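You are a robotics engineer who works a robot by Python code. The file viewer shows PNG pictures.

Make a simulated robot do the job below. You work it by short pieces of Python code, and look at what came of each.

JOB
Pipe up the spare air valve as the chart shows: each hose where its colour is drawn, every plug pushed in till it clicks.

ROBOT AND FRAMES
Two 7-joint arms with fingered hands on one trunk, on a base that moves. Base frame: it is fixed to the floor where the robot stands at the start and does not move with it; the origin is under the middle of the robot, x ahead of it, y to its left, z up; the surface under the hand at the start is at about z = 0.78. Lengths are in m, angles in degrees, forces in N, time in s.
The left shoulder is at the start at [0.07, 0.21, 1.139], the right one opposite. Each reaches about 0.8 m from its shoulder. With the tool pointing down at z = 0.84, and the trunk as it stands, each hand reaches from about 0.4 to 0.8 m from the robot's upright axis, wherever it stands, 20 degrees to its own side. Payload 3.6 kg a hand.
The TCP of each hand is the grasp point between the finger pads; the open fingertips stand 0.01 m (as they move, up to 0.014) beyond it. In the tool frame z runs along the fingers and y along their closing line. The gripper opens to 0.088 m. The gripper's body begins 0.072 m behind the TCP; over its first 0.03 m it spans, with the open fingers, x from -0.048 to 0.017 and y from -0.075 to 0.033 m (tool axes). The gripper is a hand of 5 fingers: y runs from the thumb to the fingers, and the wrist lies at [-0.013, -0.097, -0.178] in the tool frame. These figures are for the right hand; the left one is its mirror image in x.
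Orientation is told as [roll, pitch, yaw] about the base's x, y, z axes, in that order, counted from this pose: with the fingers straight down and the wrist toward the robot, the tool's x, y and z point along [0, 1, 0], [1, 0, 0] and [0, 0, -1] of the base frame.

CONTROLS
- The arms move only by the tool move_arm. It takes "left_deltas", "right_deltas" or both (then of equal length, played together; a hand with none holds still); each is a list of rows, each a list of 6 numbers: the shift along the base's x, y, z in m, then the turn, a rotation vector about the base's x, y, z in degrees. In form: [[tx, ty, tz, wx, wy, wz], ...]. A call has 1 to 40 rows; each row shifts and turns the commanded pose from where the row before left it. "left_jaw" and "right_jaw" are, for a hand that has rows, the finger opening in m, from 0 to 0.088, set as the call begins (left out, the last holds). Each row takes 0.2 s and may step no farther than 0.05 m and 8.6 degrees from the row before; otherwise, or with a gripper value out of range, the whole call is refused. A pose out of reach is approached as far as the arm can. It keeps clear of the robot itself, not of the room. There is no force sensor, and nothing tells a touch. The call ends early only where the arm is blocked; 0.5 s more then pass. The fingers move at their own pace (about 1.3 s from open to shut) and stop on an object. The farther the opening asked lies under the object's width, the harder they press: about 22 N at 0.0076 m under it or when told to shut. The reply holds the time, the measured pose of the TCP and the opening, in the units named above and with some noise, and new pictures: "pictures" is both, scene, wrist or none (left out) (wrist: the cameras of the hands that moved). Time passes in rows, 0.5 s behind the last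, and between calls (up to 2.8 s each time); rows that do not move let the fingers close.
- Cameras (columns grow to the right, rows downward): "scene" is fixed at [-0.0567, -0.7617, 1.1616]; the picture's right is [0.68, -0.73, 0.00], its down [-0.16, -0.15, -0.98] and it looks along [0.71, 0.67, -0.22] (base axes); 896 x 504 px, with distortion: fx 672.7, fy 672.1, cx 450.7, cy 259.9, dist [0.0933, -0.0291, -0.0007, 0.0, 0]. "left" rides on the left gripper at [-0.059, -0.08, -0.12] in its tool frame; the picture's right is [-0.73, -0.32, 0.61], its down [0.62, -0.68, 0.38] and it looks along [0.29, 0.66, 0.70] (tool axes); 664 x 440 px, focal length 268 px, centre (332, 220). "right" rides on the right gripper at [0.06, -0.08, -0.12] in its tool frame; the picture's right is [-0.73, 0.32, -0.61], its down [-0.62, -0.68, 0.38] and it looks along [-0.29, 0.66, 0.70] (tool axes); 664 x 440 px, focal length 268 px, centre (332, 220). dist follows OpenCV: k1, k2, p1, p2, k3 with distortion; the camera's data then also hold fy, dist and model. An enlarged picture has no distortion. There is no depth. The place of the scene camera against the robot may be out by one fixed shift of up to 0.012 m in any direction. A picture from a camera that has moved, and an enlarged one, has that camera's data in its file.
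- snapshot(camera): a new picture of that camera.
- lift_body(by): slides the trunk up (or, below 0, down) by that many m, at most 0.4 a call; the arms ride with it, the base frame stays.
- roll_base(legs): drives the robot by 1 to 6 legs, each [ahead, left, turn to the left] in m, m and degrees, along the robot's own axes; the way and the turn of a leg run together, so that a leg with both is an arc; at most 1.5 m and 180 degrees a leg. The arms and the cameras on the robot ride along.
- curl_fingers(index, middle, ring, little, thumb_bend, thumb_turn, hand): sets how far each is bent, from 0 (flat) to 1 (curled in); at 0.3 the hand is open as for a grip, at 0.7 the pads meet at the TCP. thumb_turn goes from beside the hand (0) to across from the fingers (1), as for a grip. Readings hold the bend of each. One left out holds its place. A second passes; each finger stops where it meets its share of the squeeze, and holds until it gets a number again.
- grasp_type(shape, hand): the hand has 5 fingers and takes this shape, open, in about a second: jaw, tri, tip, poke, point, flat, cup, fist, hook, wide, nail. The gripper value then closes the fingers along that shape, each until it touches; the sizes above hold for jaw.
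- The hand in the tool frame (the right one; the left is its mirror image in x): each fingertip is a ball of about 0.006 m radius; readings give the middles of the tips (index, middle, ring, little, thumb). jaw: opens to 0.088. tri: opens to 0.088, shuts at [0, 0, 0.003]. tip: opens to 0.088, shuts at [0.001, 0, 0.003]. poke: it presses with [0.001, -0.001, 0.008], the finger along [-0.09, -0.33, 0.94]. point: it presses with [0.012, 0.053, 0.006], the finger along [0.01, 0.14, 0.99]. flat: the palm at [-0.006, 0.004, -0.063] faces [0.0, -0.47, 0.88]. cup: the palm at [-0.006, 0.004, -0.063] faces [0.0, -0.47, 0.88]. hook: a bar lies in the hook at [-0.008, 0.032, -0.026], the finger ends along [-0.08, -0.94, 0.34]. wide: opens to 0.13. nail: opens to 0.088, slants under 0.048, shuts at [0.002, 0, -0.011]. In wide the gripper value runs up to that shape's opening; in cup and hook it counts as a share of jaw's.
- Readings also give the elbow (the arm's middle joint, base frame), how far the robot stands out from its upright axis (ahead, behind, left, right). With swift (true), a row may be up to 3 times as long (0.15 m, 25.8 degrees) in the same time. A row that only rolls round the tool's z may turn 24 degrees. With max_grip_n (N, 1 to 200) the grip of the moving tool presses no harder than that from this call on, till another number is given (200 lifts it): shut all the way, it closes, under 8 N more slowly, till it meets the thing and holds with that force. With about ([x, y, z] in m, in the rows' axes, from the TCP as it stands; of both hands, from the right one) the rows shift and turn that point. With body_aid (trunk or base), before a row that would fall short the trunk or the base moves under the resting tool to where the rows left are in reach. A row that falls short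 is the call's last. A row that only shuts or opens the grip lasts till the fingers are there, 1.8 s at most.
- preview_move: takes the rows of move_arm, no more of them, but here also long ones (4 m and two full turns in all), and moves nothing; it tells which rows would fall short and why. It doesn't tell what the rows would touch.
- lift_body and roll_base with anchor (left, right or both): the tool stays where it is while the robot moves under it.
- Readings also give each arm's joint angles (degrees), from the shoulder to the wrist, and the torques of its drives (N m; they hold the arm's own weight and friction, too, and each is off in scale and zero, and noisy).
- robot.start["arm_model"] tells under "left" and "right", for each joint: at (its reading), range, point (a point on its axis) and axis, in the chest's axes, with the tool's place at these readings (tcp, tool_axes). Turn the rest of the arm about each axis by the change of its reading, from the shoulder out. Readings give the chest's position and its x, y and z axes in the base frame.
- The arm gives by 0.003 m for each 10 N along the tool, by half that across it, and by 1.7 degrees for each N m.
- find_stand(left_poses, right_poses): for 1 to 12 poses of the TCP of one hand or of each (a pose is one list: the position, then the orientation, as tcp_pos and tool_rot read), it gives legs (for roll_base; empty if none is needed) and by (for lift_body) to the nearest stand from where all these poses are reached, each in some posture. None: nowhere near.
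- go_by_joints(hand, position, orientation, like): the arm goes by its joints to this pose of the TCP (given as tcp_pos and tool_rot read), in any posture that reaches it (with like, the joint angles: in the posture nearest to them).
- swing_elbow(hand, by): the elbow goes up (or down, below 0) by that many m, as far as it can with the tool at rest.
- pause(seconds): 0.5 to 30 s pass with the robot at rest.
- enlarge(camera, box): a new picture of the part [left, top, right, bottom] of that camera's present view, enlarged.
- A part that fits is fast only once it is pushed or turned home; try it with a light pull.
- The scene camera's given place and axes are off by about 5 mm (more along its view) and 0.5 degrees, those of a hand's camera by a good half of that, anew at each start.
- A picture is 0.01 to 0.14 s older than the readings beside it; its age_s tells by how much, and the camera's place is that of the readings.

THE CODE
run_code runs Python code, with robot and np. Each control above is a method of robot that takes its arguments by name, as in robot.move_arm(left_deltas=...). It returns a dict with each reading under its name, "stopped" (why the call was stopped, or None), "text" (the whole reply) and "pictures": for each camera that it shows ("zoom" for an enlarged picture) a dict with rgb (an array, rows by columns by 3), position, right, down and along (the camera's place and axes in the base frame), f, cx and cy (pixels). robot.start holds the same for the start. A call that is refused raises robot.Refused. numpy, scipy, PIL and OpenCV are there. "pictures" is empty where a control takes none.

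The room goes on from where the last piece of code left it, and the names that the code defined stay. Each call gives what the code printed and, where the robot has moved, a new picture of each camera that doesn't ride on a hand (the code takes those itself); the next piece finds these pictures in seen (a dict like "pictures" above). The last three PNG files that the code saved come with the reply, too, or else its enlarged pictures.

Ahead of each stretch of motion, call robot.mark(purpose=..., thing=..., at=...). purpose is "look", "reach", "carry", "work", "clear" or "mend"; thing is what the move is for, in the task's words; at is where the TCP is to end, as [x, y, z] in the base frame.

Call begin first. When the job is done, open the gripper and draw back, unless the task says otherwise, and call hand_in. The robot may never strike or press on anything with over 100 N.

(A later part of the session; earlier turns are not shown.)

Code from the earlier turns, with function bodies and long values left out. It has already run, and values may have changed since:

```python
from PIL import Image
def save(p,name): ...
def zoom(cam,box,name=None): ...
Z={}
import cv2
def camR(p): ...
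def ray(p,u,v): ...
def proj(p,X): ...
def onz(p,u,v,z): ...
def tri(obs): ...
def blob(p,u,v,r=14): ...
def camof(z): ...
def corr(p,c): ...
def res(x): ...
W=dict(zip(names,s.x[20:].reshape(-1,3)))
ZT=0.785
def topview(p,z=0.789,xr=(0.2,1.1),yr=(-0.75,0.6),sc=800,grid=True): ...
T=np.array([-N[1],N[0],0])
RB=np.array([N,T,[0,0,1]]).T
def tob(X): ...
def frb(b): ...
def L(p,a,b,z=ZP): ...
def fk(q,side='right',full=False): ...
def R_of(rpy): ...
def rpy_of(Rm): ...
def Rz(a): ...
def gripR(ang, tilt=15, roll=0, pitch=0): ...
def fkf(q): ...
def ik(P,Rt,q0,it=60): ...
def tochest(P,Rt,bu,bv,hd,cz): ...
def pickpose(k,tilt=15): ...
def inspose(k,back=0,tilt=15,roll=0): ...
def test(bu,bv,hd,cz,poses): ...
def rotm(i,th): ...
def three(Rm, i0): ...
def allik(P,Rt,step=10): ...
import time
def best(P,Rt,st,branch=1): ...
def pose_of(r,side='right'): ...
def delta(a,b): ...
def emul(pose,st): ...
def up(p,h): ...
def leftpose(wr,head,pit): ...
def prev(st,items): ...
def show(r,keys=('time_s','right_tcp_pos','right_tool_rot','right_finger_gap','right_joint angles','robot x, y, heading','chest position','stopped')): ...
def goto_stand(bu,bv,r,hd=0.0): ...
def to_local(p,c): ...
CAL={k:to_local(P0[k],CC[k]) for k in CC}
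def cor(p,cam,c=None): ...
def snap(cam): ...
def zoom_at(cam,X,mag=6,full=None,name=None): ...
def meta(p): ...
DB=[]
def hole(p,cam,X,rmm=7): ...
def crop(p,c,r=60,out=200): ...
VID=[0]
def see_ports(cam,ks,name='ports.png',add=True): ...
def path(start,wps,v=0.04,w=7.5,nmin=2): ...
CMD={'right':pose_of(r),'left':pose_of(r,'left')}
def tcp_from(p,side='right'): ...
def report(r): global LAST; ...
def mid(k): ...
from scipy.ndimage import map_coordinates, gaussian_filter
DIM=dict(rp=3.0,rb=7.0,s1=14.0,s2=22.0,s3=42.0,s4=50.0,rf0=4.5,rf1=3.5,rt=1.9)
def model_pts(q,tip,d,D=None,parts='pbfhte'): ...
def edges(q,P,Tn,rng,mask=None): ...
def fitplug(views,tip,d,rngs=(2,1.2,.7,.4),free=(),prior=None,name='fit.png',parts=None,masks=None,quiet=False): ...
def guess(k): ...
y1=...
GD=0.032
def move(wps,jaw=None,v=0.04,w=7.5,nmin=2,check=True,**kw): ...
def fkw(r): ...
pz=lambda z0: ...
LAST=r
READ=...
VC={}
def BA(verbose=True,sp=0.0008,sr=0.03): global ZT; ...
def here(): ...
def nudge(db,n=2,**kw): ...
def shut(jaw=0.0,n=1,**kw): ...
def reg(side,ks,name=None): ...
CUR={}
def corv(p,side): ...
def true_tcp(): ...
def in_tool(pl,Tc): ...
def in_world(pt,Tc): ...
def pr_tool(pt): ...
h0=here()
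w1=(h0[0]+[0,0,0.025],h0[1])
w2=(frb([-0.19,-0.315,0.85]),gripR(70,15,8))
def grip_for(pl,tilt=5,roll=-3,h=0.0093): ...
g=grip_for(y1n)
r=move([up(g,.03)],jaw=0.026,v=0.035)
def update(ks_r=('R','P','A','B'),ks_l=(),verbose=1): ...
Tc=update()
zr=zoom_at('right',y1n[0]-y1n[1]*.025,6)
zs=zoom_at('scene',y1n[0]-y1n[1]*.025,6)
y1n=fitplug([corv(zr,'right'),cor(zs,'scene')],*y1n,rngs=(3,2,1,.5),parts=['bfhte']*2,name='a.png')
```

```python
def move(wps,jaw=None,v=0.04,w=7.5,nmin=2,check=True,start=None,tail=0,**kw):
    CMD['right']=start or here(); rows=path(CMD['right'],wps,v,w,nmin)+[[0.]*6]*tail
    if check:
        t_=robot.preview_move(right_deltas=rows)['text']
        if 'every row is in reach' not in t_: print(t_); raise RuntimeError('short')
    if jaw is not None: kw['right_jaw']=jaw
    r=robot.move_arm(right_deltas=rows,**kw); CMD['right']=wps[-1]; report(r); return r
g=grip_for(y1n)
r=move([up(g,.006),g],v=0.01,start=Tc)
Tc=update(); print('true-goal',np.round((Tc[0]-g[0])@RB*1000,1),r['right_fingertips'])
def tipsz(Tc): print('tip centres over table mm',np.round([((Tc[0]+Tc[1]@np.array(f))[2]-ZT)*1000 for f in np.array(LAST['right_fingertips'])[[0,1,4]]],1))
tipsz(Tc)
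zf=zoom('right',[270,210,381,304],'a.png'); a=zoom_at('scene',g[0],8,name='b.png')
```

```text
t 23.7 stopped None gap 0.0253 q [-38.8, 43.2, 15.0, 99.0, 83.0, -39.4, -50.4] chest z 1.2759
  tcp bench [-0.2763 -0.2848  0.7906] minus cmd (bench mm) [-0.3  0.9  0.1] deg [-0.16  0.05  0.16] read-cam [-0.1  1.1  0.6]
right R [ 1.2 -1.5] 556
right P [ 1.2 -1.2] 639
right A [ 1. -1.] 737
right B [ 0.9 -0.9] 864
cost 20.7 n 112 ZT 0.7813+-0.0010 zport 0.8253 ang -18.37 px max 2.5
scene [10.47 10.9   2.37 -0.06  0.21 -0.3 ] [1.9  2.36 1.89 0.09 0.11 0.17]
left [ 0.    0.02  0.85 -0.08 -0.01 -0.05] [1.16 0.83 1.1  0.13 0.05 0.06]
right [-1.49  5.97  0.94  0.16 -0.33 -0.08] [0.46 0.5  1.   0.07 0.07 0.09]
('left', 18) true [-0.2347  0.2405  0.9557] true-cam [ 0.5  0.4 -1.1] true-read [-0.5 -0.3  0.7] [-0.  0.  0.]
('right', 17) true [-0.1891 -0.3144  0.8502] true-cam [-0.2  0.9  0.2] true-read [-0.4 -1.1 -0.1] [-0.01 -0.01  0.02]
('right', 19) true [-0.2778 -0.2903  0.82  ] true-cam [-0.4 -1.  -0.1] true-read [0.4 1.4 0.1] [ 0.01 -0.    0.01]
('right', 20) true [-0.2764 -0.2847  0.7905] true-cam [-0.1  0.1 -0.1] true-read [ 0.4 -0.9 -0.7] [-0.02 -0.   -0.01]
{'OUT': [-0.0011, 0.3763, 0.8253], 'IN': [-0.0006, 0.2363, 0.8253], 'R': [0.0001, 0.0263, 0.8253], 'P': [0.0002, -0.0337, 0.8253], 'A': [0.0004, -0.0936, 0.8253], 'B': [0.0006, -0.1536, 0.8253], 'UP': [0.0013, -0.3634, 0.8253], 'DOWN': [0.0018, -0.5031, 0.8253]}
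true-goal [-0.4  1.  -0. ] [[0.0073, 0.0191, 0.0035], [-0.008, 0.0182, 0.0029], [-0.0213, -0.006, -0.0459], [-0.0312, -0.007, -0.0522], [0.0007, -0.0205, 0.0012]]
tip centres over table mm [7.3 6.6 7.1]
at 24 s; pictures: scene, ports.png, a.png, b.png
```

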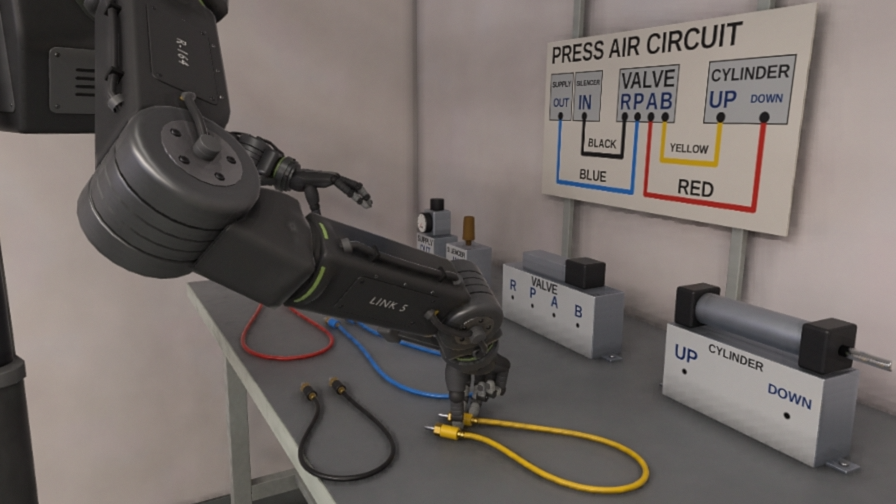

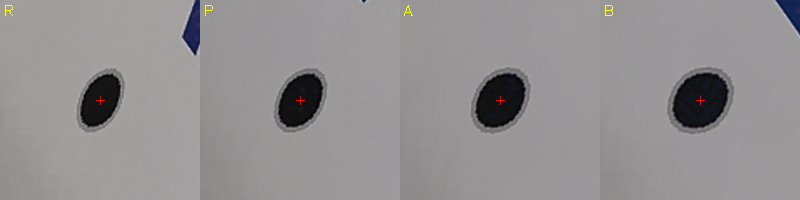

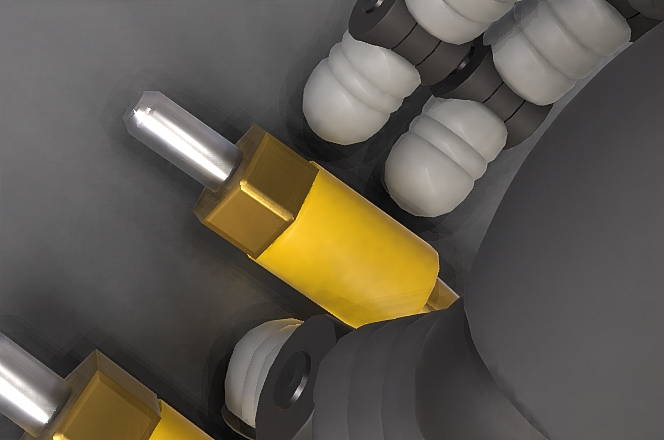

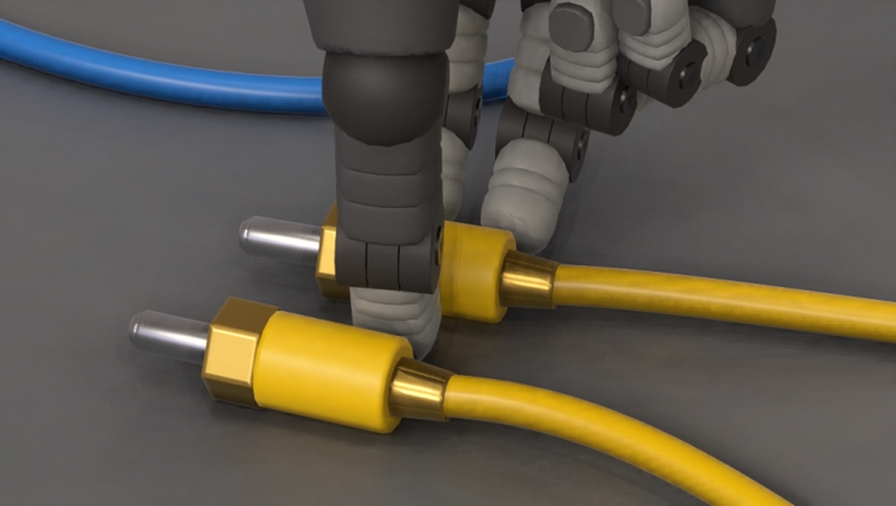

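```python
r=shut(0.0,max_grip_n=9)
Tc=update(verbose=0); print(tob(Tc[0])); tipsz(Tc)
zf=zoom('right',[270,210,381,304],'a.png'); a=zoom_at('scene',g[0],8,name='b.png')
```

```text
t 25.2 stopped None gap 0.0073 q [-38.8, 43.2, 14.9, 99.0, 82.8, -39.4, -50.1] chest z 1.2773
  tcp bench [-0.2766 -0.2849  0.7905] minus cmd (bench mm) [-0.5  0.8 -0. ] deg [-0.2   0.12  0.12] read-cam [-0.1  1.1  0.6]
[[0.0073, 0.0088, 0.0039], [-0.0078, 0.0088, 0.0027], [-0.0216, -0.0059, -0.0492], [-0.0301, -0.0059, -0.0544], [-0.0004, -0.0131, 0.0034]] [0.67, 0.67, 0.97, 0.98, 0.65, 1.0] [-0.78, 7.19, 3.47, 1.92, 0.3, 0.33, -0.09]
right R [ 0.2 -0.8] 555
right P [ 0.3 -0.6] 626
right A [ 0.3 -0.5] 727
right B [ 0.2 -0.3] 863
[-0.2765 -0.2848  0.7905]
tip centres over table mm [6.4 6.3 5.1]
at 25 s; pictures: scene, ports.png, a.png, b.png
```

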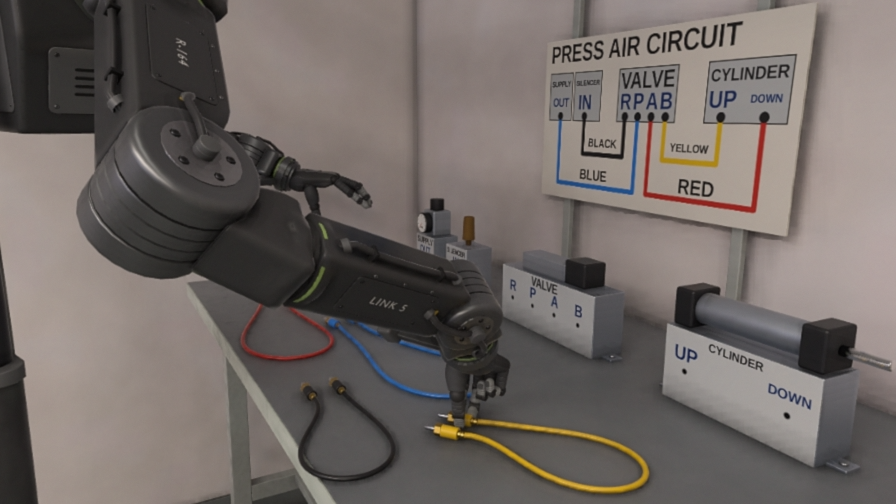

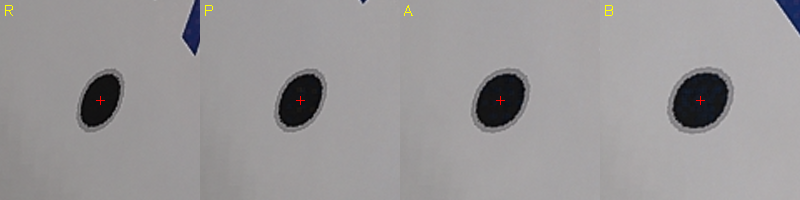

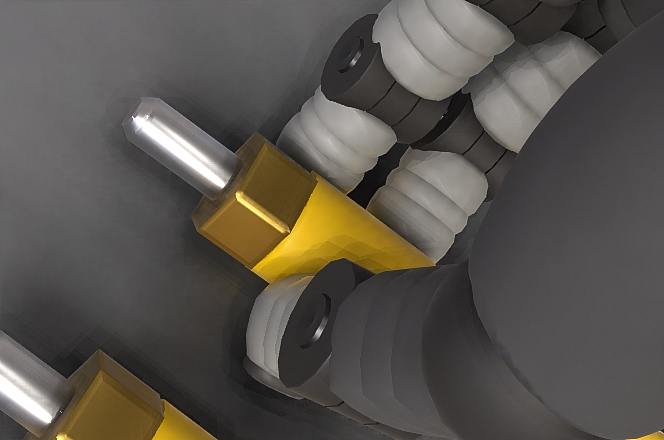

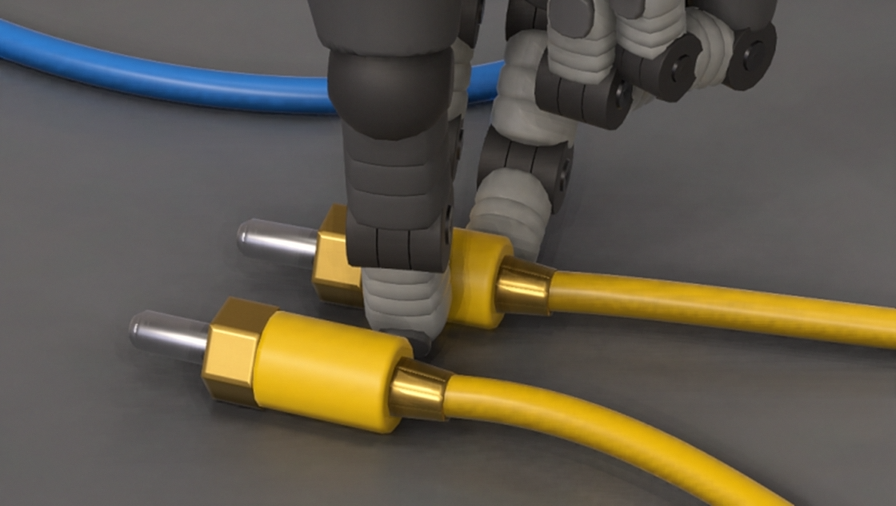

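```python
robot.mark(purpose='carry',thing='yellow hose, first plug to cylinder UP',at=inspose('UP',0.04,15,25)[0].tolist())
r=move([up(Tc,.03)],v=0.008,start=Tc); print(r['right_fingertips'])
Tc=update(verbose=0); print(tob(Tc[0]))
zf=zoom('right',[270,210,381,304],'a.png'); a=zoom_at('scene',Tc[0],8,name='b.png')
```

```text
t 26.8 stopped None gap 0.0075 q [-43.1, 44.8, 19.4, 104.8, 81.9, -40.6, -45.3] chest z 1.2763
  tcp bench [-0.2773 -0.2847  0.82  ] minus cmd (bench mm) [-0.8  0.1 -0.4] deg [ 0.   -0.08 -0.11] read-cam [0.3 0.  0.6]
[[0.0085, 0.0074, 0.003], [-0.0078, 0.0088, 0.0027], [-0.0205, -0.0046, -0.055], [-0.0314, -0.0051, -0.0586], [-0.0004, -0.0131, 0.0034]]
right R [0.1 2.4] 481
right P [0.1 2.2] 546
right A [0.2 2. ] 626
right B [0.2 1.7] 727
[-0.2775 -0.2844  0.8203]
at 27 s; pictures: scene, ports.png, a.png, b.png
```

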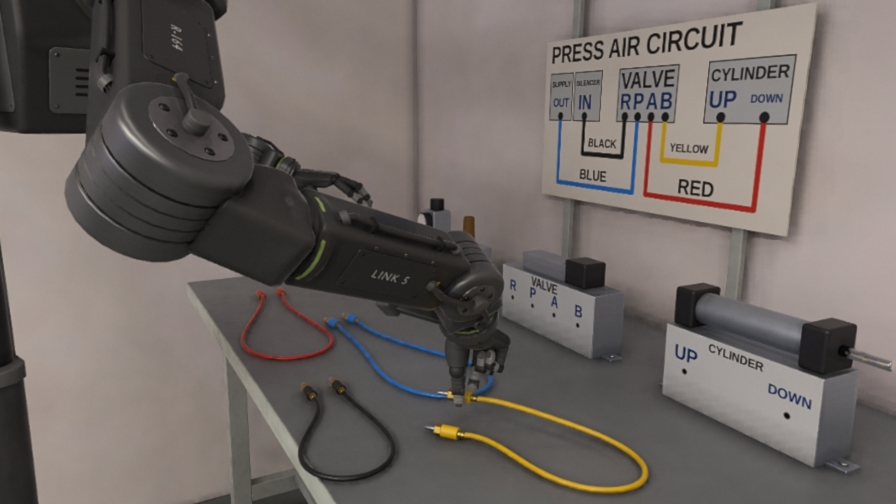

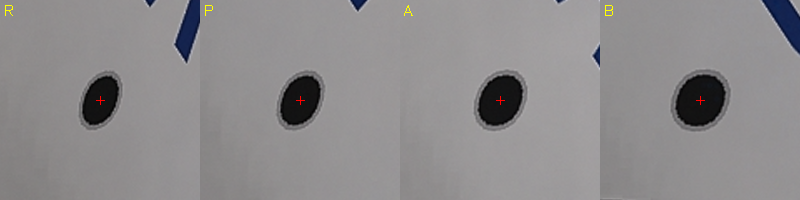

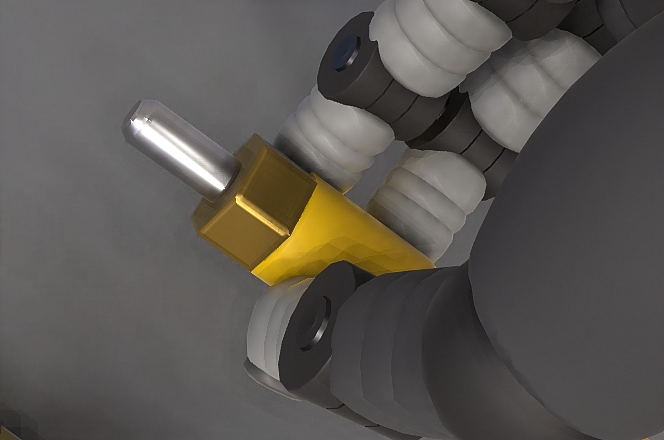

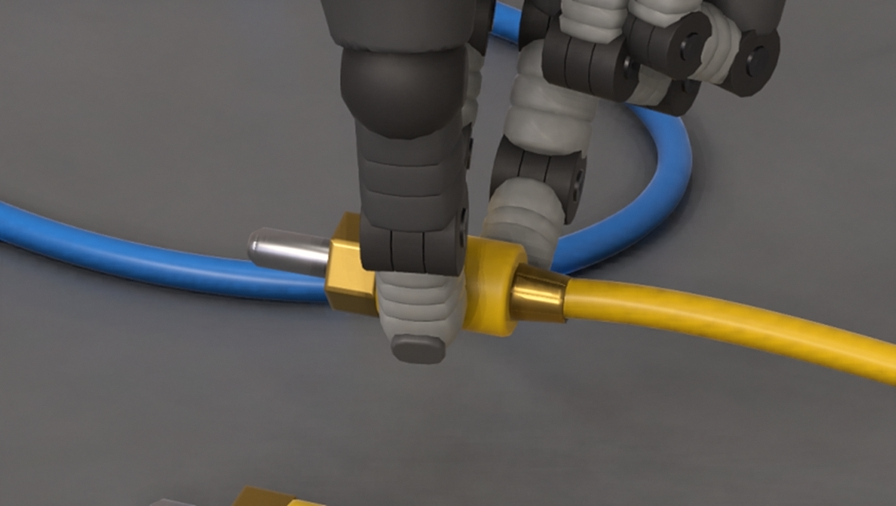

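```python
from scipy.spatial import ConvexHull
DIM.update(rh=7.9,s1=14.0)
def frame_of(d):
    a=np.cross(d,[0,0,1.]); a/=np.linalg.norm(a); return a,np.cross(a,d)
def feats(q,tip,d,phi,D,parts):
    # returns list of local descriptors (kind,params) fixed for one iteration
    o=np.array(q['position'])-tip; cs=(o@d)/np.linalg.norm(o); a,b=frame_of(d); F=[]
    op=o-d*(o@d); dist=np.linalg.norm(op); th=np.arctan2(op@b,op@a)
    def P(s_,r_,an): return tip-d*s_/1000+r_/1000*(np.cos(an)*a+np.sin(an)*b)
    def hull(ss,rr,angs): 
        uv=proj(q,np.array([P(s_,r_,an) for s_,r_ in zip(ss,rr) for an in angs])); return uv[ConvexHull(uv).vertices].astype(np.float32)
    A=np.linspace(0,2*np.pi,24,endpoint=False); HA=phi+np.arange(6)*np.pi/3
    Hh=hull([D['s1'],D['s2']],[D['rh']]*2,HA); Hb=hull([D['s2'],42],[D['rb']]*2,A); Hp=hull([0,D['s1']],[D['rp']]*2,A)
    sc=q['f']/((tip-q['position'])@q['along'])/1000
    ins=lambda H,X,m: cv2.pointPolygonTest(H,tuple(map(float,proj(q,X))),True)>-m*sc
    if 'p' in parts:
        for sg in(1,-1):
            an=th+sg*np.arccos(D['rp']/1000/dist)
            for s_ in np.linspace(2.2,13,8):
                if cs>0.1 and s_<11 or not ins(Hh,P(s_,D['rp'],an),.7): F.append(('p',s_,an))
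    if 't' in parts:
        for an in np.radians(np.linspace(-55,55,6))+th+(np.pi if cs>0 else 0):
            if not ins(Hh,P(0,D['rt'],an),.7): F.append(('t',0,an))
    if 'b' in parts:
        for sg in(1,-1):
            an=th+sg*np.arccos(D['rb']/1000/dist)
            for s_ in np.linspace(23,39.5,10):
                if cs<-0.1 and s_>25 or not ins(Hh,P(s_,D['rb'],an),.7): F.append(('b',s_,an))
    if 'f' in parts:
        for sg in(1,-1):
            for s_ in(45.5,47.4,49.2):
                an=th+sg*np.pi/2
                if cs<-0.1 or not ins(Hb,P(s_,4,an),.7): F.append(('f',s_,an))
    if 'h' in parts and cs<0.15:
        for an in np.radians(np.linspace(-60,60,9))+th: F.append(('h',D['s2'],an))
    if 'x' in parts:
        V=[(s_,k) for s_ in('s1','s2') for k in range(6)]; uv=proj(q,np.array([P(D[s_],D['rh'],HA[k]) for s_,k in V])); hv=ConvexHull(uv).vertices
        for i,j in zip(hv,np.roll(hv,-1)):
            L_=np.linalg.norm(uv[i]-uv[j])/sc
            if L_<2.5: continue
            for t_ in np.linspace(.2,.8,max(2,int(L_/1.3))):
                X=(1-t_)*P(D[V[i][0]],D['rh'],HA[V[i][1]])+t_*P(D[V[j][0]],D['rh'],HA[V[j][1]])
                if ins(Hp,X,.5) and cs>-0.05 or ins(Hb,X,.2): continue
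                F.append(('x',V[i],V[j],t_))
    return F
def fpts(F,tip,d,phi,D):
    a,b=frame_of(d); Ps=[];Ts=[]
    def P(s_,r_,an): return tip-d*s_/1000+r_/1000*(np.cos(an)*a+np.sin(an)*b)
    for f in F:
        k=f[0]
        if k=='x':
            A=P(D[f[1][0]],D['rh'],phi+f[1][1]*np.pi/3); B=P(D[f[2][0]],D['rh'],phi+f[2][1]*np.pi/3); Ps.append(A+(B-A)*f[3]); Ts.append((B-A)/np.linalg.norm(B-A))
        else:
            r_={'p':D['rp'],'t':D['rt'],'b':D['rb'],'h':D['rb'],'f':np.interp(f[1],[42,50],[D['rf0'],D['rf1']])}[k]
            Ps.append(P(D['s2'] if k=='h' else f[1],r_,f[2])); Ts.append(d if k in'pbf' else -np.sin(f[2])*a+np.cos(f[2])*b)
    return np.array(Ps),np.array(Ts)
def edges2(q,F,P,Tn,rng,black):
    if '_l' not in q: q['_l']=gaussian_filter(cv2.cvtColor(q['rgb'],cv2.COLOR_RGB2LAB).astype(float),(.8,.8,0))
    uv=proj(q,P); tg=proj(q,P+Tn*1e-4)-uv; tg/=np.linalg.norm(tg,axis=1)[:,None]; nr=np.stack([-tg[:,1],tg[:,0]],1)
    sc=q['f']/((P.mean(0)-q['position'])@q['along'])/1000; R_=max(2.5,rng*sc); ts=np.arange(-R_-1,R_+1.01,0.5); prof=0
    for off in(-2,-1,0,1,2):
        xy=uv[:,None]+nr[:,None]*ts[None,:,None]+tg[:,None]*off-0.5
        prof=prof+np.stack([map_coordinates(q['_l'][...,c],[xy[...,1],xy[...,0]],order=1,mode='nearest') for c in range(3)],-1)/5
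    wl=np.array([[1,1,1] if f[0] in'pth' or(black and f[0]=='b') else [.15,1,1] for f in F])
    g=np.linalg.norm((prof[:,2:]-prof[:,:-2])*wl[:,None],axis=2); tt=ts[1:-1]; gw=np.sqrt(g)*np.exp(-0.5*(tt/R_)**2)
    ismax=(g[:,1:-1]>=g[:,:-2])&(g[:,1:-1]>=g[:,2:]); i=1+np.argmax(gw[:,1:-1]*ismax,1); k=np.arange(len(P))
    a,b,c=g[k,i-1],g[k,i],g[k,i+1]; t_=tt[i]+0.25*(a-c)/np.minimum(a-2*b+c,-1e-6)
    thr=np.array([1.5 if f[0] in'pt' else 3.0 for f in F])
    ok=(b>thr)&ismax[k,i-1]&(uv>3).all(1)&(uv<np.array(q['rgb'].shape[1::-1])-3).all(1)
    if rng>0.75: ok&=np.array([f[0]!='p' for f in F])
    if 'mask' in q:
        for poly in q['mask']: ok&=np.array([cv2.pointPolygonTest(np.array(poly,np.float32),(float(x),float(y)),False)<0 for x,y in uv])
    return uv+nr*t_[:,None],nr,ok,sc
def fit2(views,tip,d,phis=None,rngs=(1.5,1,.6,.4),free=(),prior=None,name='fit.png',parts='ptbfhx',black=False,quiet=False):
    parts=[parts]*len(views) if isinstance(parts,str) else parts; bestf=None; tip0=np.array(tip,float); d0=np.array(d,float)/np.linalg.norm(d)
    for phi in np.radians(phis if phis is not None else [0,15,30,45]):
        tip,d,D=tip0,d0,dict(DIM)
        for rng in rngs:
          for rep in range(2):
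            Fs=[feats(q,tip,d,phi,D,pa) for q,pa in zip(views,parts)]; ob=[edges2(q,F,*fpts(F,tip,d,phi,D),rng,black) for q,F in zip(views,Fs)]
            a,b=frame_of(d); c0=tip-d*0.018
            def un(x):
                dd=d+a*x[3]*.02+b*x[4]*.02; dd/=np.linalg.norm(dd); D2=dict(D)
                for i,k in enumerate(free): D2[k]=D[k]+x[6+i]
                return c0+x[:3]/1000+dd*0.018,dd,phi+x[5]*.1,D2
            def f(x):
                t_,dd,ph,D2=un(x); r=[]
                for q,F,(E,nr,ok,sc) in zip(views,Fs,ob): r+=list((((proj(q,fpts(F,t_,dd,ph,D2)[0])-E)*nr).sum(1)/sc/0.1)[ok])
                return np.array(r)
            x=np.zeros(6+len(free)); r0=f(x); J=np.array([(f(x+np.eye(len(x))[i]*.01)-r0)/.01 for i in range(len(x))]).T
            if prior:
                p0=np.array(prior(*un(x)[:2])); Jp=np.array([(np.array(prior(*un(x+np.eye(len(x))[i]*.01)[:2]))-p0)/.01 for i in range(len(x))]).T
            else: p0=np.zeros(0); Jp=np.zeros((0,len(x)))
            for it in range(15):
                e=r0+J@x; w=1/(1+(e/max(1,rng*3))**2); H=J.T@(J*w[:,None])+Jp.T@Jp+np.eye(len(x))*(1.0 if rng>.75 else .3); x=np.linalg.solve(H,-J.T@(w*r0)-Jp.T@p0)
            tip,d,phi,D=un(x)
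        e=r0+J@x; score=np.exp(-e**2/2/1.2**2).sum()/(sum(len(F) for F in Fs)+20)-0.01*((p0+Jp@x)**2).sum()
        if bestf is None or score>bestf[0]: bestf=(score,tip,d,phi,D,Fs,ob,np.sqrt(np.diag(np.linalg.inv(H))))
    score,tip,d,phi,D,Fs,ob,sd=bestf; tiles=[]
    for q,F,(E,nr,ok,sc) in zip(views,Fs,ob):
        c=proj(q,tip-d*.018); r_=sc*26; t_=crop(q,c,r_,440); k=220/r_
        for e,o_,p_ in zip(E,ok,proj(q,fpts(F,tip,d,phi,D)[0])):
            xy=((p_-c)*k+220)*16; cv2.circle(t_,(int(xy[0]),int(xy[1])),20,(0,255,0) if o_ and np.linalg.norm(e-p_)<.25*sc else (255,0,255),-1,cv2.LINE_AA,4)
        xy=(proj(q,tip)-c)*k+220; cv2.drawMarker(t_,(int(xy[0]),int(xy[1])),(255,0,0),0,8); tiles.append(t_)
    if name: Image.fromarray(np.hstack(tiles)).save(name)
    db=d@RB; fit2.phi=np.degrees(phi)%60
    if not quiet: print('tip',tob(tip),'head %.1f pitch %.1f phi %.0f score %.2f'%(np.degrees(np.arctan2(db[1],db[0])),np.degrees(np.arcsin(db[2])),fit2.phi,score),{k:round(float(D[k]),2) for k in free},'sd',np.round(sd[:5],2))
    return tip,d
qa=corv(zf,'right'); qs=cor(a,'scene')
t1,res_=tri([(qs,251,243),(qa,135,115)]); print(tob(t1),res_)
t0=time.time()
pl=fit2([qa,qs],t1,y1n[1],free=('rh','s1','s2','rp','rt'),name='a.png'); HP=in_tool(pl,Tc); pr_tool(HP); print(time.time()-t0)
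q1=cor(Z['Ry2'],'right',CAL['right']+VC[('right',4)]); q2=cor(Z['yel'],'scene')
y2=fit2([q1,q2],W['y2tip'],W['y2tip']-W['y2end'],free=('rh','s1','s2','rp','rt','rb'),name='b.png')
```

```text
[-0.3006 -0.264   0.8193] [0.0001 0.0001]
tip [-0.3002 -0.2637  0.8186] head 134.1 pitch 2.4 phi 13 score 0.55 {'rh': 7.37, 's1': 13.74, 's2': 21.74, 'rp': 2.99, 'rt': 0.16} sd [0.06 0.08 0.04 0.16 0.11]
in tool: tip mm [30.4 -2.5  4.1] tilt 2.5 yaw -0.8
2.5168511867523193
tip [-0.3279 -0.2835  0.789 ] head 129.8 pitch 1.5 phi 11 score 0.71 {'rh': 7.45, 's1': 14.37, 's2': 21.94, 'rp': 3.01, 'rt': -1.08, 'rb': 6.94} sd [0.02 0.04 0.03 0.06 0.08]
at 27 s; pictures: a.png, b.png
```

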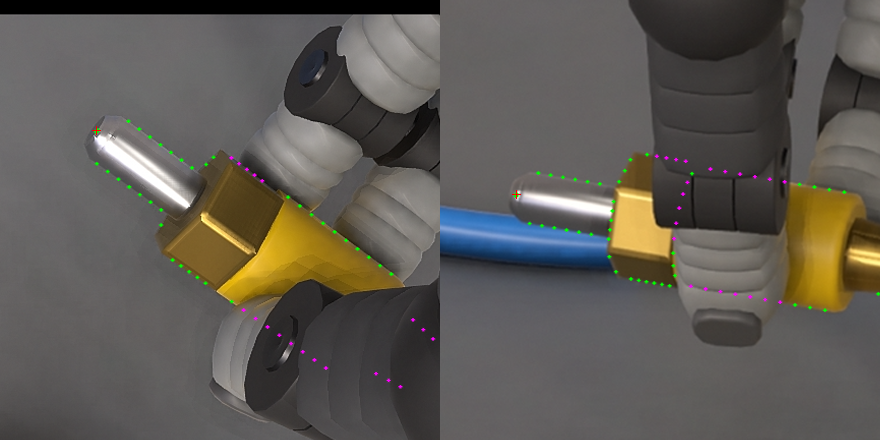

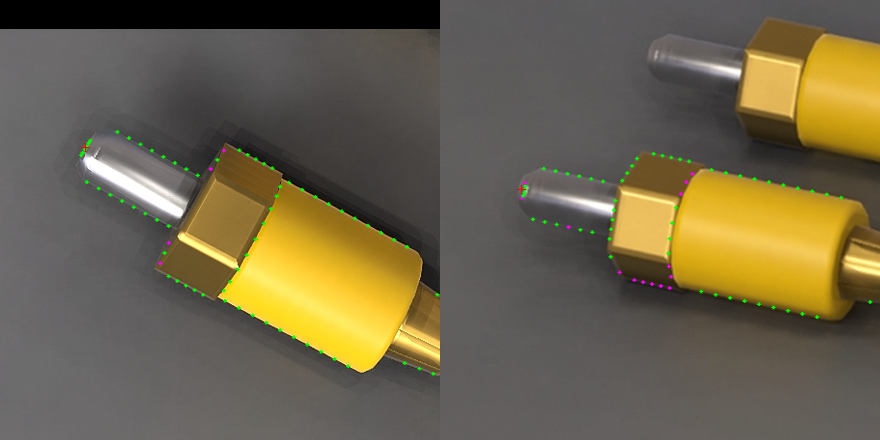

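```python
DIM.update(rh=7.45,s1=14.05,s2=21.9,rp=3.0,rb=6.95,rt=1.7)
pl=fit2([qa,qs],*pl,phis=[13],rngs=(.7,.5,.4),name=None); HP=in_tool(pl,Tc); pr_tool(HP)
def face_ang():
    v=(W['OUT']-W['DOWN'])@RB; return np.degrees(np.arctan2(-v[0],v[1]))
def tcp_for(HP,tipw,head=None,pitch=0,roll=0):
    head=face_ang() if head is None else head
    d=HP[1]; y=np.array([0,1.,0]); y=y-d*(d@y); y/=np.linalg.norm(y); Ft=np.array([d,y,np.cross(d,y)]).T
    Rw=gripR(head,0,roll,pitch); Rt=Rw@Ft.T; return np.array(tipw)-Rt@HP[0],Rt
def port_pt(k,gap): return W[k]-RB@Rz(face_ang())@np.array([gap,0,0])
hv=tcp_for(HP,port_pt('UP',0.03),pitch=2,roll=22); print(tob(hv[0]),face_ang())
w2=(frb([-0.18,-0.32,0.845]),gripR(68,5,8))
print(robot.preview_move(right_deltas=path(Tc,[w2,hv,tcp_for(HP,port_pt('UP',-0.018),pitch=3,roll=22)],0.025,7))['text'])
r=move([w2],v=0.025,w=6.5,start=Tc); print(r['right_fingertips'])
zf=zoom('right',[270,210,381,304],'a.png'); save(snap('right'),'b.png')
```

```text
tip [-0.3004 -0.2635  0.8187] head 134.1 pitch 2.4 phi 13 score 0.52 {} sd [0.04 0.03 0.03 0.15 0.11]
in tool: tip mm [30.7 -2.5  4.1] tilt 2.5 yaw -0.8
[-0.0597 -0.3665  0.8262] 0.17948510804658535
every row is in reach
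right fingertips at the last pose, as now bent (base frame): [[0.743, -0.441, 0.821], [0.728, -0.436, 0.819], [0.707, -0.439, 0.876], [0.698, -0.436, 0.879], [0.742, -0.419, 0.828]]
t 29.8 stopped None gap 0.0075 q [-16.9, 30.8, 20.9, 104.8, 22.8, -69.5, 34.6] chest z 1.2772
  tcp bench [-0.1785 -0.3217  0.8441] minus cmd (bench mm) [ 1.5 -1.7 -0.9] deg [ 0.18 -0.01  0.17] read-cam [-0.6  1.2  0.4]
[[0.0085, 0.0074, 0.003], [-0.0078, 0.0088, 0.0027], [-0.0205, -0.0046, -0.055], [-0.0314, -0.0051, -0.0586], [-0.0004, -0.0131, 0.0034]]
at 30 s; pictures: scene, a.png, b.png
```

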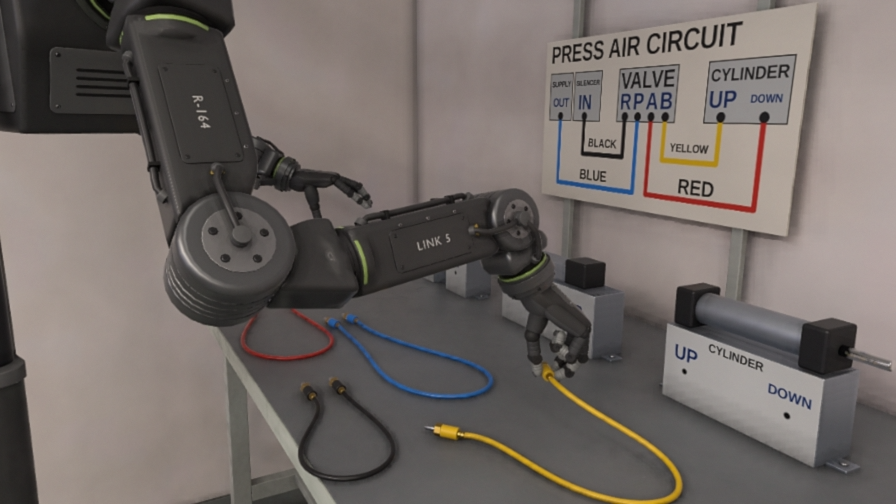

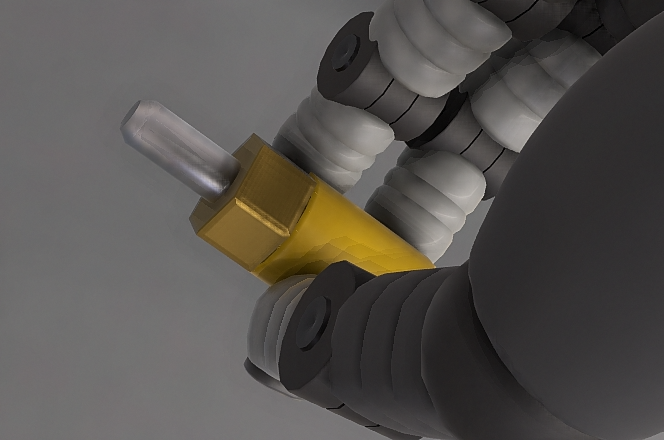

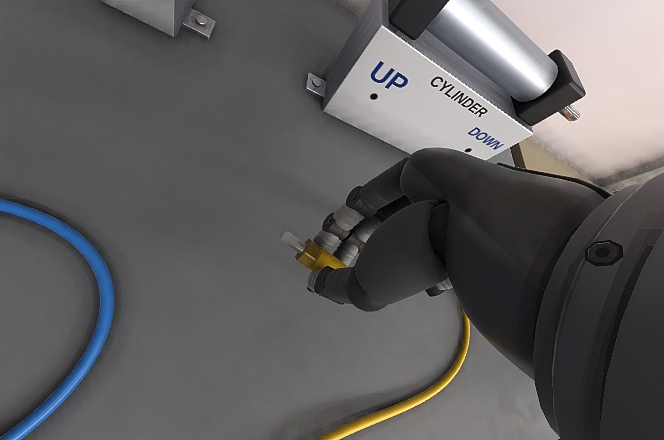

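```python
Tc=update(('UP','DOWN'),verbose=0)
hv=tcp_for(HP,port_pt('UP',0.03),pitch=2,roll=22)
r=move([hv],v=0.025,w=6.5,start=Tc,tail=1); print(r['right_fingertips'])
save(snap('right'),'a.png'); zl=zoom_at('left',port_pt('UP',.035),6,name='b.png'); zs=zoom_at('scene',port_pt('UP',.03),5,name='c.png')
```

```text
right UP [ 2.6 -1.7] 1247
right DOWN [-0.7 -0.8] 670
t 33.2 stopped None gap 0.0073 q [25.0, 42.7, -9.4, 55.7, 27.2, -80.9, 96.6] chest z 1.2781
  tcp bench [-0.0601 -0.3665  0.8271] minus cmd (bench mm) [-0.5  0.1  0.8] deg [-0.23  0.23 -0.09] read-cam [ 1.4 -0.2 -0.7]
[[0.0085, 0.0074, 0.003], [-0.0076, 0.0084, 0.0027], [-0.0222, -0.0037, -0.0552], [-0.0314, -0.0051, -0.0586], [-0.0004, -0.0131, 0.0034]]
at 33 s; pictures: scene, a.png, b.png, c.png
```

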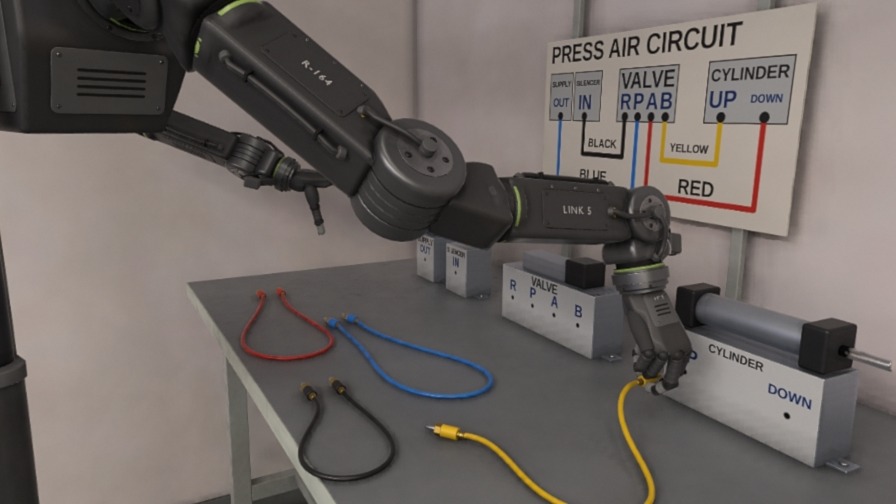

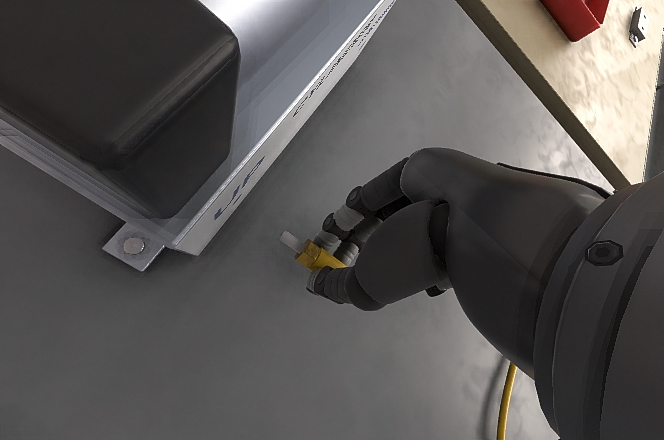

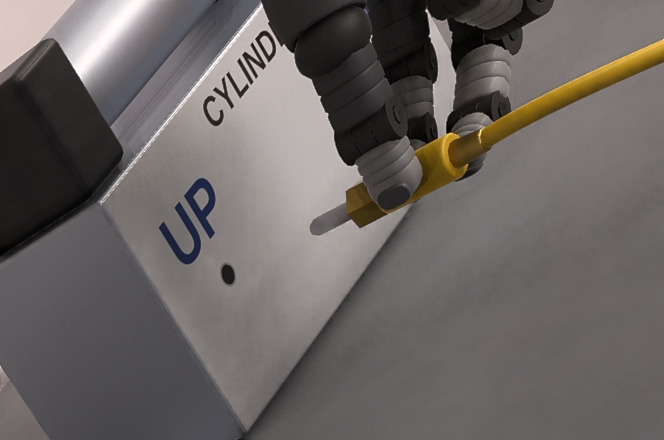

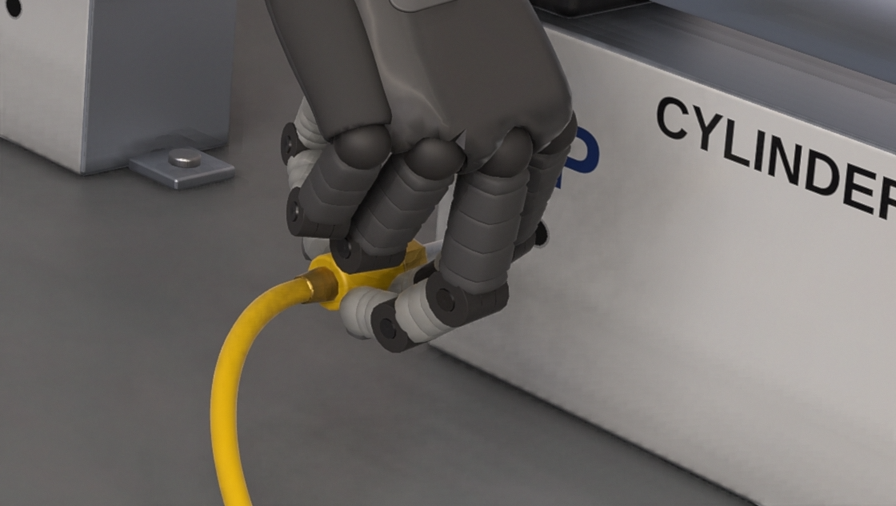

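```python
for mg,q,el in allik(*[(np.array(LAST['chest axes'])@(x-np.array(LAST['chest position'])) if x.ndim==1 else np.array(LAST['chest axes'])@x) for x in hv],10):
    if q[5]<0: print('   ',np.round(q),round(mg),np.round(el,3))
print(LAST['right_elbow'],LAST['chest position'])
zr=zoom_at('right',port_pt('UP',.022),4,name='a.png'); print(proj(cor(zr,'right'),W['UP']))
zh=zoom_at('right',W['UP'],6,name='b.png'); print(proj(cor(zh,'right'),W['UP']))
# size of the hole
p=zoom_at('scene',W['DOWN'],6); q=cor(p,'scene'); e1=T; e2=np.array([0,0,1.]); rs=np.arange(0,6,.1)
prof=[np.mean(map_coordinates(p['rgb'].mean(2),(proj(q,np.array([W['DOWN']+(e1*np.cos(a)+e2*np.sin(a))*r_/1000 for a in np.linspace(0,6.28,40)]))-.5).T[::-1],order=1)) for r_ in rs]
print([(round(a,1),int(b)) for a,b in zip(rs,prof)][25:50])
```

```text
[ 43.  58. -62.  54.  62. -66. 111.] 15 [ 0.204 -0.456 -0.125]
    [ 36.  55. -48.  54.  54. -70. 108.] 11 [ 0.198 -0.45  -0.142]
    [ 31.  52. -35.  54.  46. -74. 105.] 7 [ 0.194 -0.441 -0.159]
    [ 28.  48. -23.  54.  38. -77. 101.] 4 [ 0.192 -0.431 -0.175]
    [ 26.  44. -13.  54.  30. -79.  97.] 2 [ 0.193 -0.418 -0.189]
    [ 36.  15.  46.  54. -28. -80.  66.] 1 [ 0.254 -0.312 -0.223]
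    [ 39.  13.  54.  54. -36. -78.  62.] 3 [ 0.267 -0.3   -0.216]
    [ 43.  10.  63.  54. -44. -75.  58.] 6 [ 0.281 -0.29  -0.207]
    [ 47.   9.  71.  54. -52. -71.  55.] 10 [ 0.294 -0.283 -0.195]
    [ 52.   7.  79.  54. -59. -67.  52.] 14 [ 0.307 -0.278 -0.181]
    [ 56.   7.  88.  54. -67. -63.  49.] 18 [ 0.318 -0.276 -0.166]
    [ 61.   7.  96.  54. -75. -59.  48.] 22 [ 0.328 -0.276 -0.149]
    [ 65.   8. 104.  54. -84. -54.  47.] 27 [ 0.336 -0.28  -0.132]
    [ 69.   9. 113.  54. -92. -49.  47.] 32 [ 0.343 -0.286 -0.115]
    [  73.   11.  121.   54. -102.  -45.   47.] 26 [ 0.347 -0.294 -0.098]
    [  77.   14.  129.   54. -112.  -40.   49.] 18 [ 0.348 -0.305 -0.083]
    [  80.   17.  137.   54. -124.  -36.   53.] 10 [ 0.348 -0.318 -0.068]
    [  83.   20.  145.   54. -137.  -33.   58.] 2 [ 0.345 -0.332 -0.056]
    [  81.   54. -140.   54.  104.  -43.  114.] 7 [ 0.259 -0.445 -0.051]
    [  76.   57. -126.   54.   95.  -48.  115.] 21 [ 0.246 -0.453 -0.063]
    [  68.   59. -111.   54.   86.  -53.  115.] 28 [ 0.233 -0.458 -0.076]
    [ 60.  60. -95.  54.  78. -57. 114.] 24 [ 0.222 -0.46  -0.092]
    [ 51.  59. -78.  54.  70. -62. 113.] 19 [ 0.212 -0.459 -0.108]
[0.4026, -0.2827, 1.085] [0.2124, 0.1297, 1.2781]
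[193.084  122.7137]
[331.7579 219.6668]
[(np.float64(2.5), 21), (np.float64(2.6), 21), (np.float64(2.7), 21), (np.float64(2.8), 21), (np.float64(2.9), 21), (np.float64(3.0), 20), (np.float64(3.1), 20), (np.float64(3.2), 24), (np.float64(3.3), 36), (np.float64(3.4), 56), (np.float64(3.5), 83), (np.float64(3.6), 110), (np.float64(3.7), 129), (np.float64(3.8), 140), (np.float64(3.9), 143), (np.float64(4.0), 144), (np.float64(4.1), 148), (np.float64(4.2), 156), (np.float64(4.3), 166), (np.float64(4.4), 175), (np.float64(4.5), 179), (np.float64(4.6), 181), (np.float64(4.7), 182), (np.float64(4.8), 181), (np.float64(4.9), 181)]
at 33 s; pictures: a.png, b.png
```

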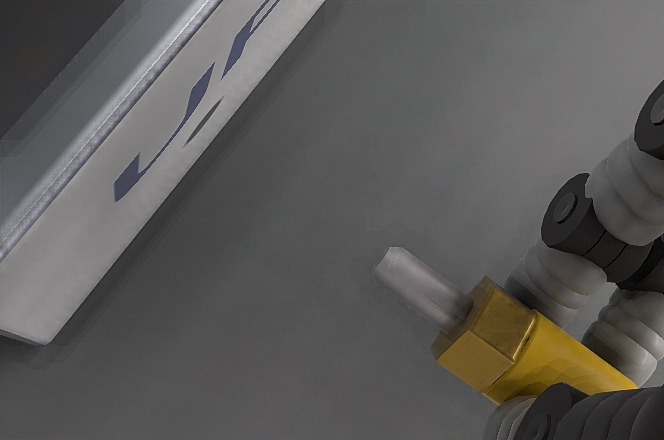

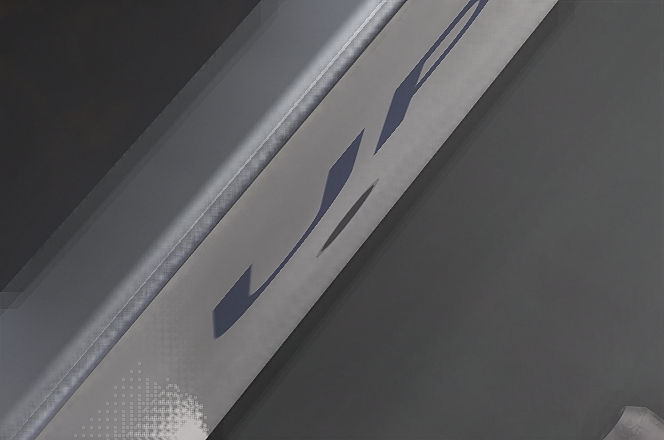

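```python
def hole_at(p,uv,r=45):
    g=p['rgb'].astype(float).mean(2); u0,v0=int(uv[0]),int(uv[1]); a,b=max(v0-r,0),max(u0-r,0); sub=g[a:v0+r+1,b:u0+r+1]
    lo=gaussian_filter(g,1)[v0-3:v0+4,u0-3:u0+4].min(); hi=np.median(sub)
    n_,lab,st_,ce=cv2.connectedComponentsWithStats((gaussian_filter(sub,.7)<(lo+hi)/2).astype(np.uint8))
    i=1+np.argmin(np.linalg.norm(ce[1:]+[b,a]-uv,axis=1)+1000*(st_[1:,4]<15)); return ce[i]+[b,a]+.5,st_[i,4]
def reg_manual(p,k,uv,side='right',sig=1.0):
    c,ar=hole_at(p,uv); print('hole',k,c,ar); VID[0]+=1; DB.append((k,side,meta(p),c[0],c[1],sig,VID[0])); READ[(side,VID[0])]=LAST[side+'_tcp_pos']; CUR[side]=(side,VID[0])
reg_manual(zh,'UP',(346,218)); reg('left',['R','P','A','B','UP'],'portsl.png'); BA(1); Tc=true_tcp()
def offs(pl,k):
    e=(pl[0]-W[k])@RB@Rz(face_ang())*1000; db=pl[1]@RB@Rz(face_ang())
    print('tip from hole (mm) u %.1f v %.1f z %.1f; head %.1f pitch %.1f'%(*e,np.degrees(np.arctan2(db[1],db[0])),np.degrees(np.arcsin(db[2])))); return e
p0=in_world(HP,Tc); offs(p0,'UP')
zr=zoom_at('right',p0[0]-p0[1]*.014,6); zl=zoom_at('left',p0[0]-p0[1]*.014,6)
pl=fit2([corv(zr,'right'),corv(zl,'left')],*p0,name='a.png'); offs(pl,'UP'); pr_tool(in_tool(pl,Tc))
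```

```text
hole UP [347.6723 218.178 ] 441
left R [-0.6 -4.1] 387
left P [-0.4 -4.2] 346
left A [-0.2 -4.2] 307
left B [-0.1 -4.3] 282
left UP [ 0.2 -4.3] 212
cost 23.8 n 128 ZT 0.7816+-0.0009 zport 0.8256 ang -18.40 px max 2.5
scene [ 9.66 11.13  1.96 -0.04  0.25 -0.33] [1.58 2.33 1.64 0.09 0.09 0.17]
left [-0.09 -0.03  0.87 -0.05  0.   -0.03] [1.1  0.8  1.06 0.11 0.05 0.05]
right [-1.67  6.12  0.66  0.15 -0.28 -0.07] [0.43 0.45 0.81 0.06 0.06 0.07]
('left', 25) true [-0.2343  0.2404  0.9556] true-cam [ 0.5  0.4 -1.1] true-read [-0.4 -0.4  0.7] [-0.  0.  0.]
('right', 22) true [-0.2775 -0.2844  0.8203] true-cam [-0.2  0.2  0.2] true-read [-0.5  0.1 -0.3] [ 0.01 -0.    0.01]
('right', 23) true [-0.1794 -0.3213  0.8444] true-cam [-0.9  0.4  0.3] true-read [ 0.1 -0.6 -0.1] [ 0.    0.02 -0.02]
('right', 24) true [-0.0593 -0.366   0.8267] true-cam [ 0.8  0.5 -0.4] true-read [-0.6  0.2  0.3] [-0. -0. -0.]
{'OUT': [-0.0008, 0.376, 0.8256], 'IN': [-0.0004, 0.236, 0.8256], 'R': [0.0001, 0.0261, 0.8256], 'P': [0.0003, -0.0339, 0.8256], 'A': [0.0004, -0.0939, 0.8256], 'B': [0.0006, -0.1539, 0.8256], 'UP': [0.0012, -0.3637, 0.8256], 'DOWN': [0.0015, -0.5035, 0.8256]}
tip from hole (mm) u -29.5 v 0.8 z 0.2; head -0.1 pitch 1.8
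tip [-0.028  -0.3625  0.8256] head -0.0 pitch 1.1 phi 48 score 0.54 {} sd [0.02 0.02 0.02 0.08 0.08]
tip from hole (mm) u -29.1 v 1.2 z -0.0; head -0.2 pitch 1.1
in tool: tip mm [31.1 -2.9  4.5] tilt 3.1 yaw -0.5
at 33 s; pictures: portsl.png, a.png
```

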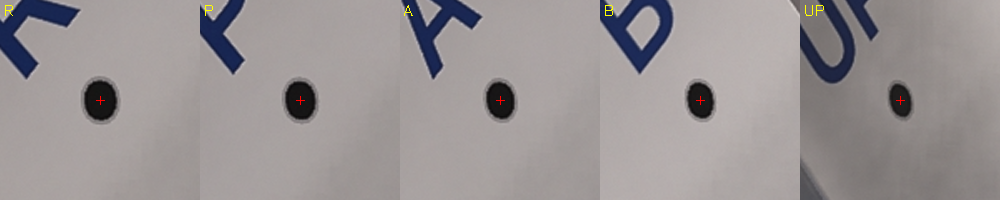

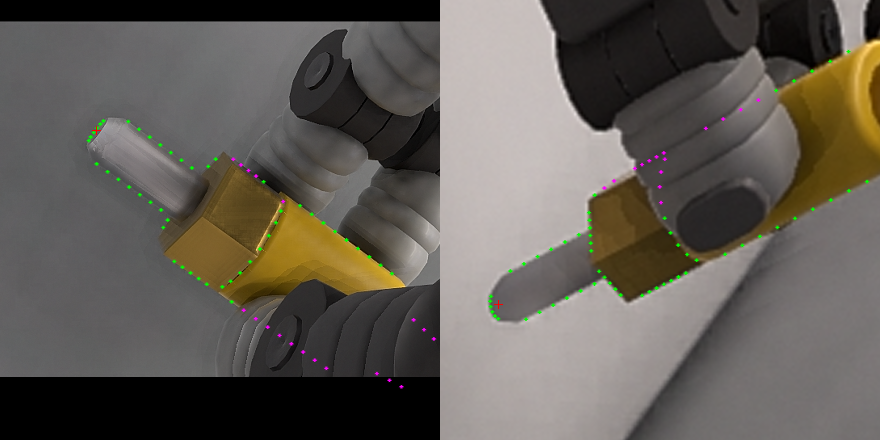

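```python
HP=in_tool(pl,Tc)
tg=tcp_for(HP,port_pt('UP',0.003),pitch=2,roll=22)
r=move([tg],v=0.008,start=Tc,tail=1)
def measure(k,ks_l,guess_gap,lparts='ptbfhx',black=False,name='a.png',phis=None):
    # plug in the hand from the right camera (fixed in the tool), hand position from the left camera and the readings
    reg('left',ks_l,'portsl.png'); BA(0); Th=here(); p0=in_world(HP,Th)
    zr=zoom_at('right',p0[0]-p0[1]*.014,6); zl=zoom_at('left',p0[0]-p0[1]*.012,6)
    return Th,p0,zr,zl
Th,p0,zr,zl=measure('UP',['R','P','A','B'],3); offs(p0,'UP')
save(zr,'a.png'); save(zl,'b.png'); zs=zoom_at('scene',port_pt('UP',.01),6,name='c.png'); print(proj(corv(zl,'left'),W['UP']),proj(corv(zl,'left'),p0[0]))
```

```text
t 34.9 stopped None gap 0.0073 q [34.1, 41.3, -14.7, 43.8, 27.3, -75.9, 93.7] chest z 1.2777
  tcp bench [-0.0346 -0.3683  0.8264] minus cmd (bench mm) [-1.5 -1.   0.2] deg [-0.04  0.23 -0.19] read-cam [ 2.  -1.4  0.7]
left R [-0.6 -3.7] 384
left P [-0.4 -3.8] 346
left A [-0.2 -3.8] 306
left B [-0.3 -3.9] 279
tip from hole (mm) u -2.7 v -1.6 z 0.6; head -0.2 pitch 1.8
[287.3791 242.6792] [296.2726 234.3678]
at 35 s; pictures: scene, a.png, b.png, c.png
```

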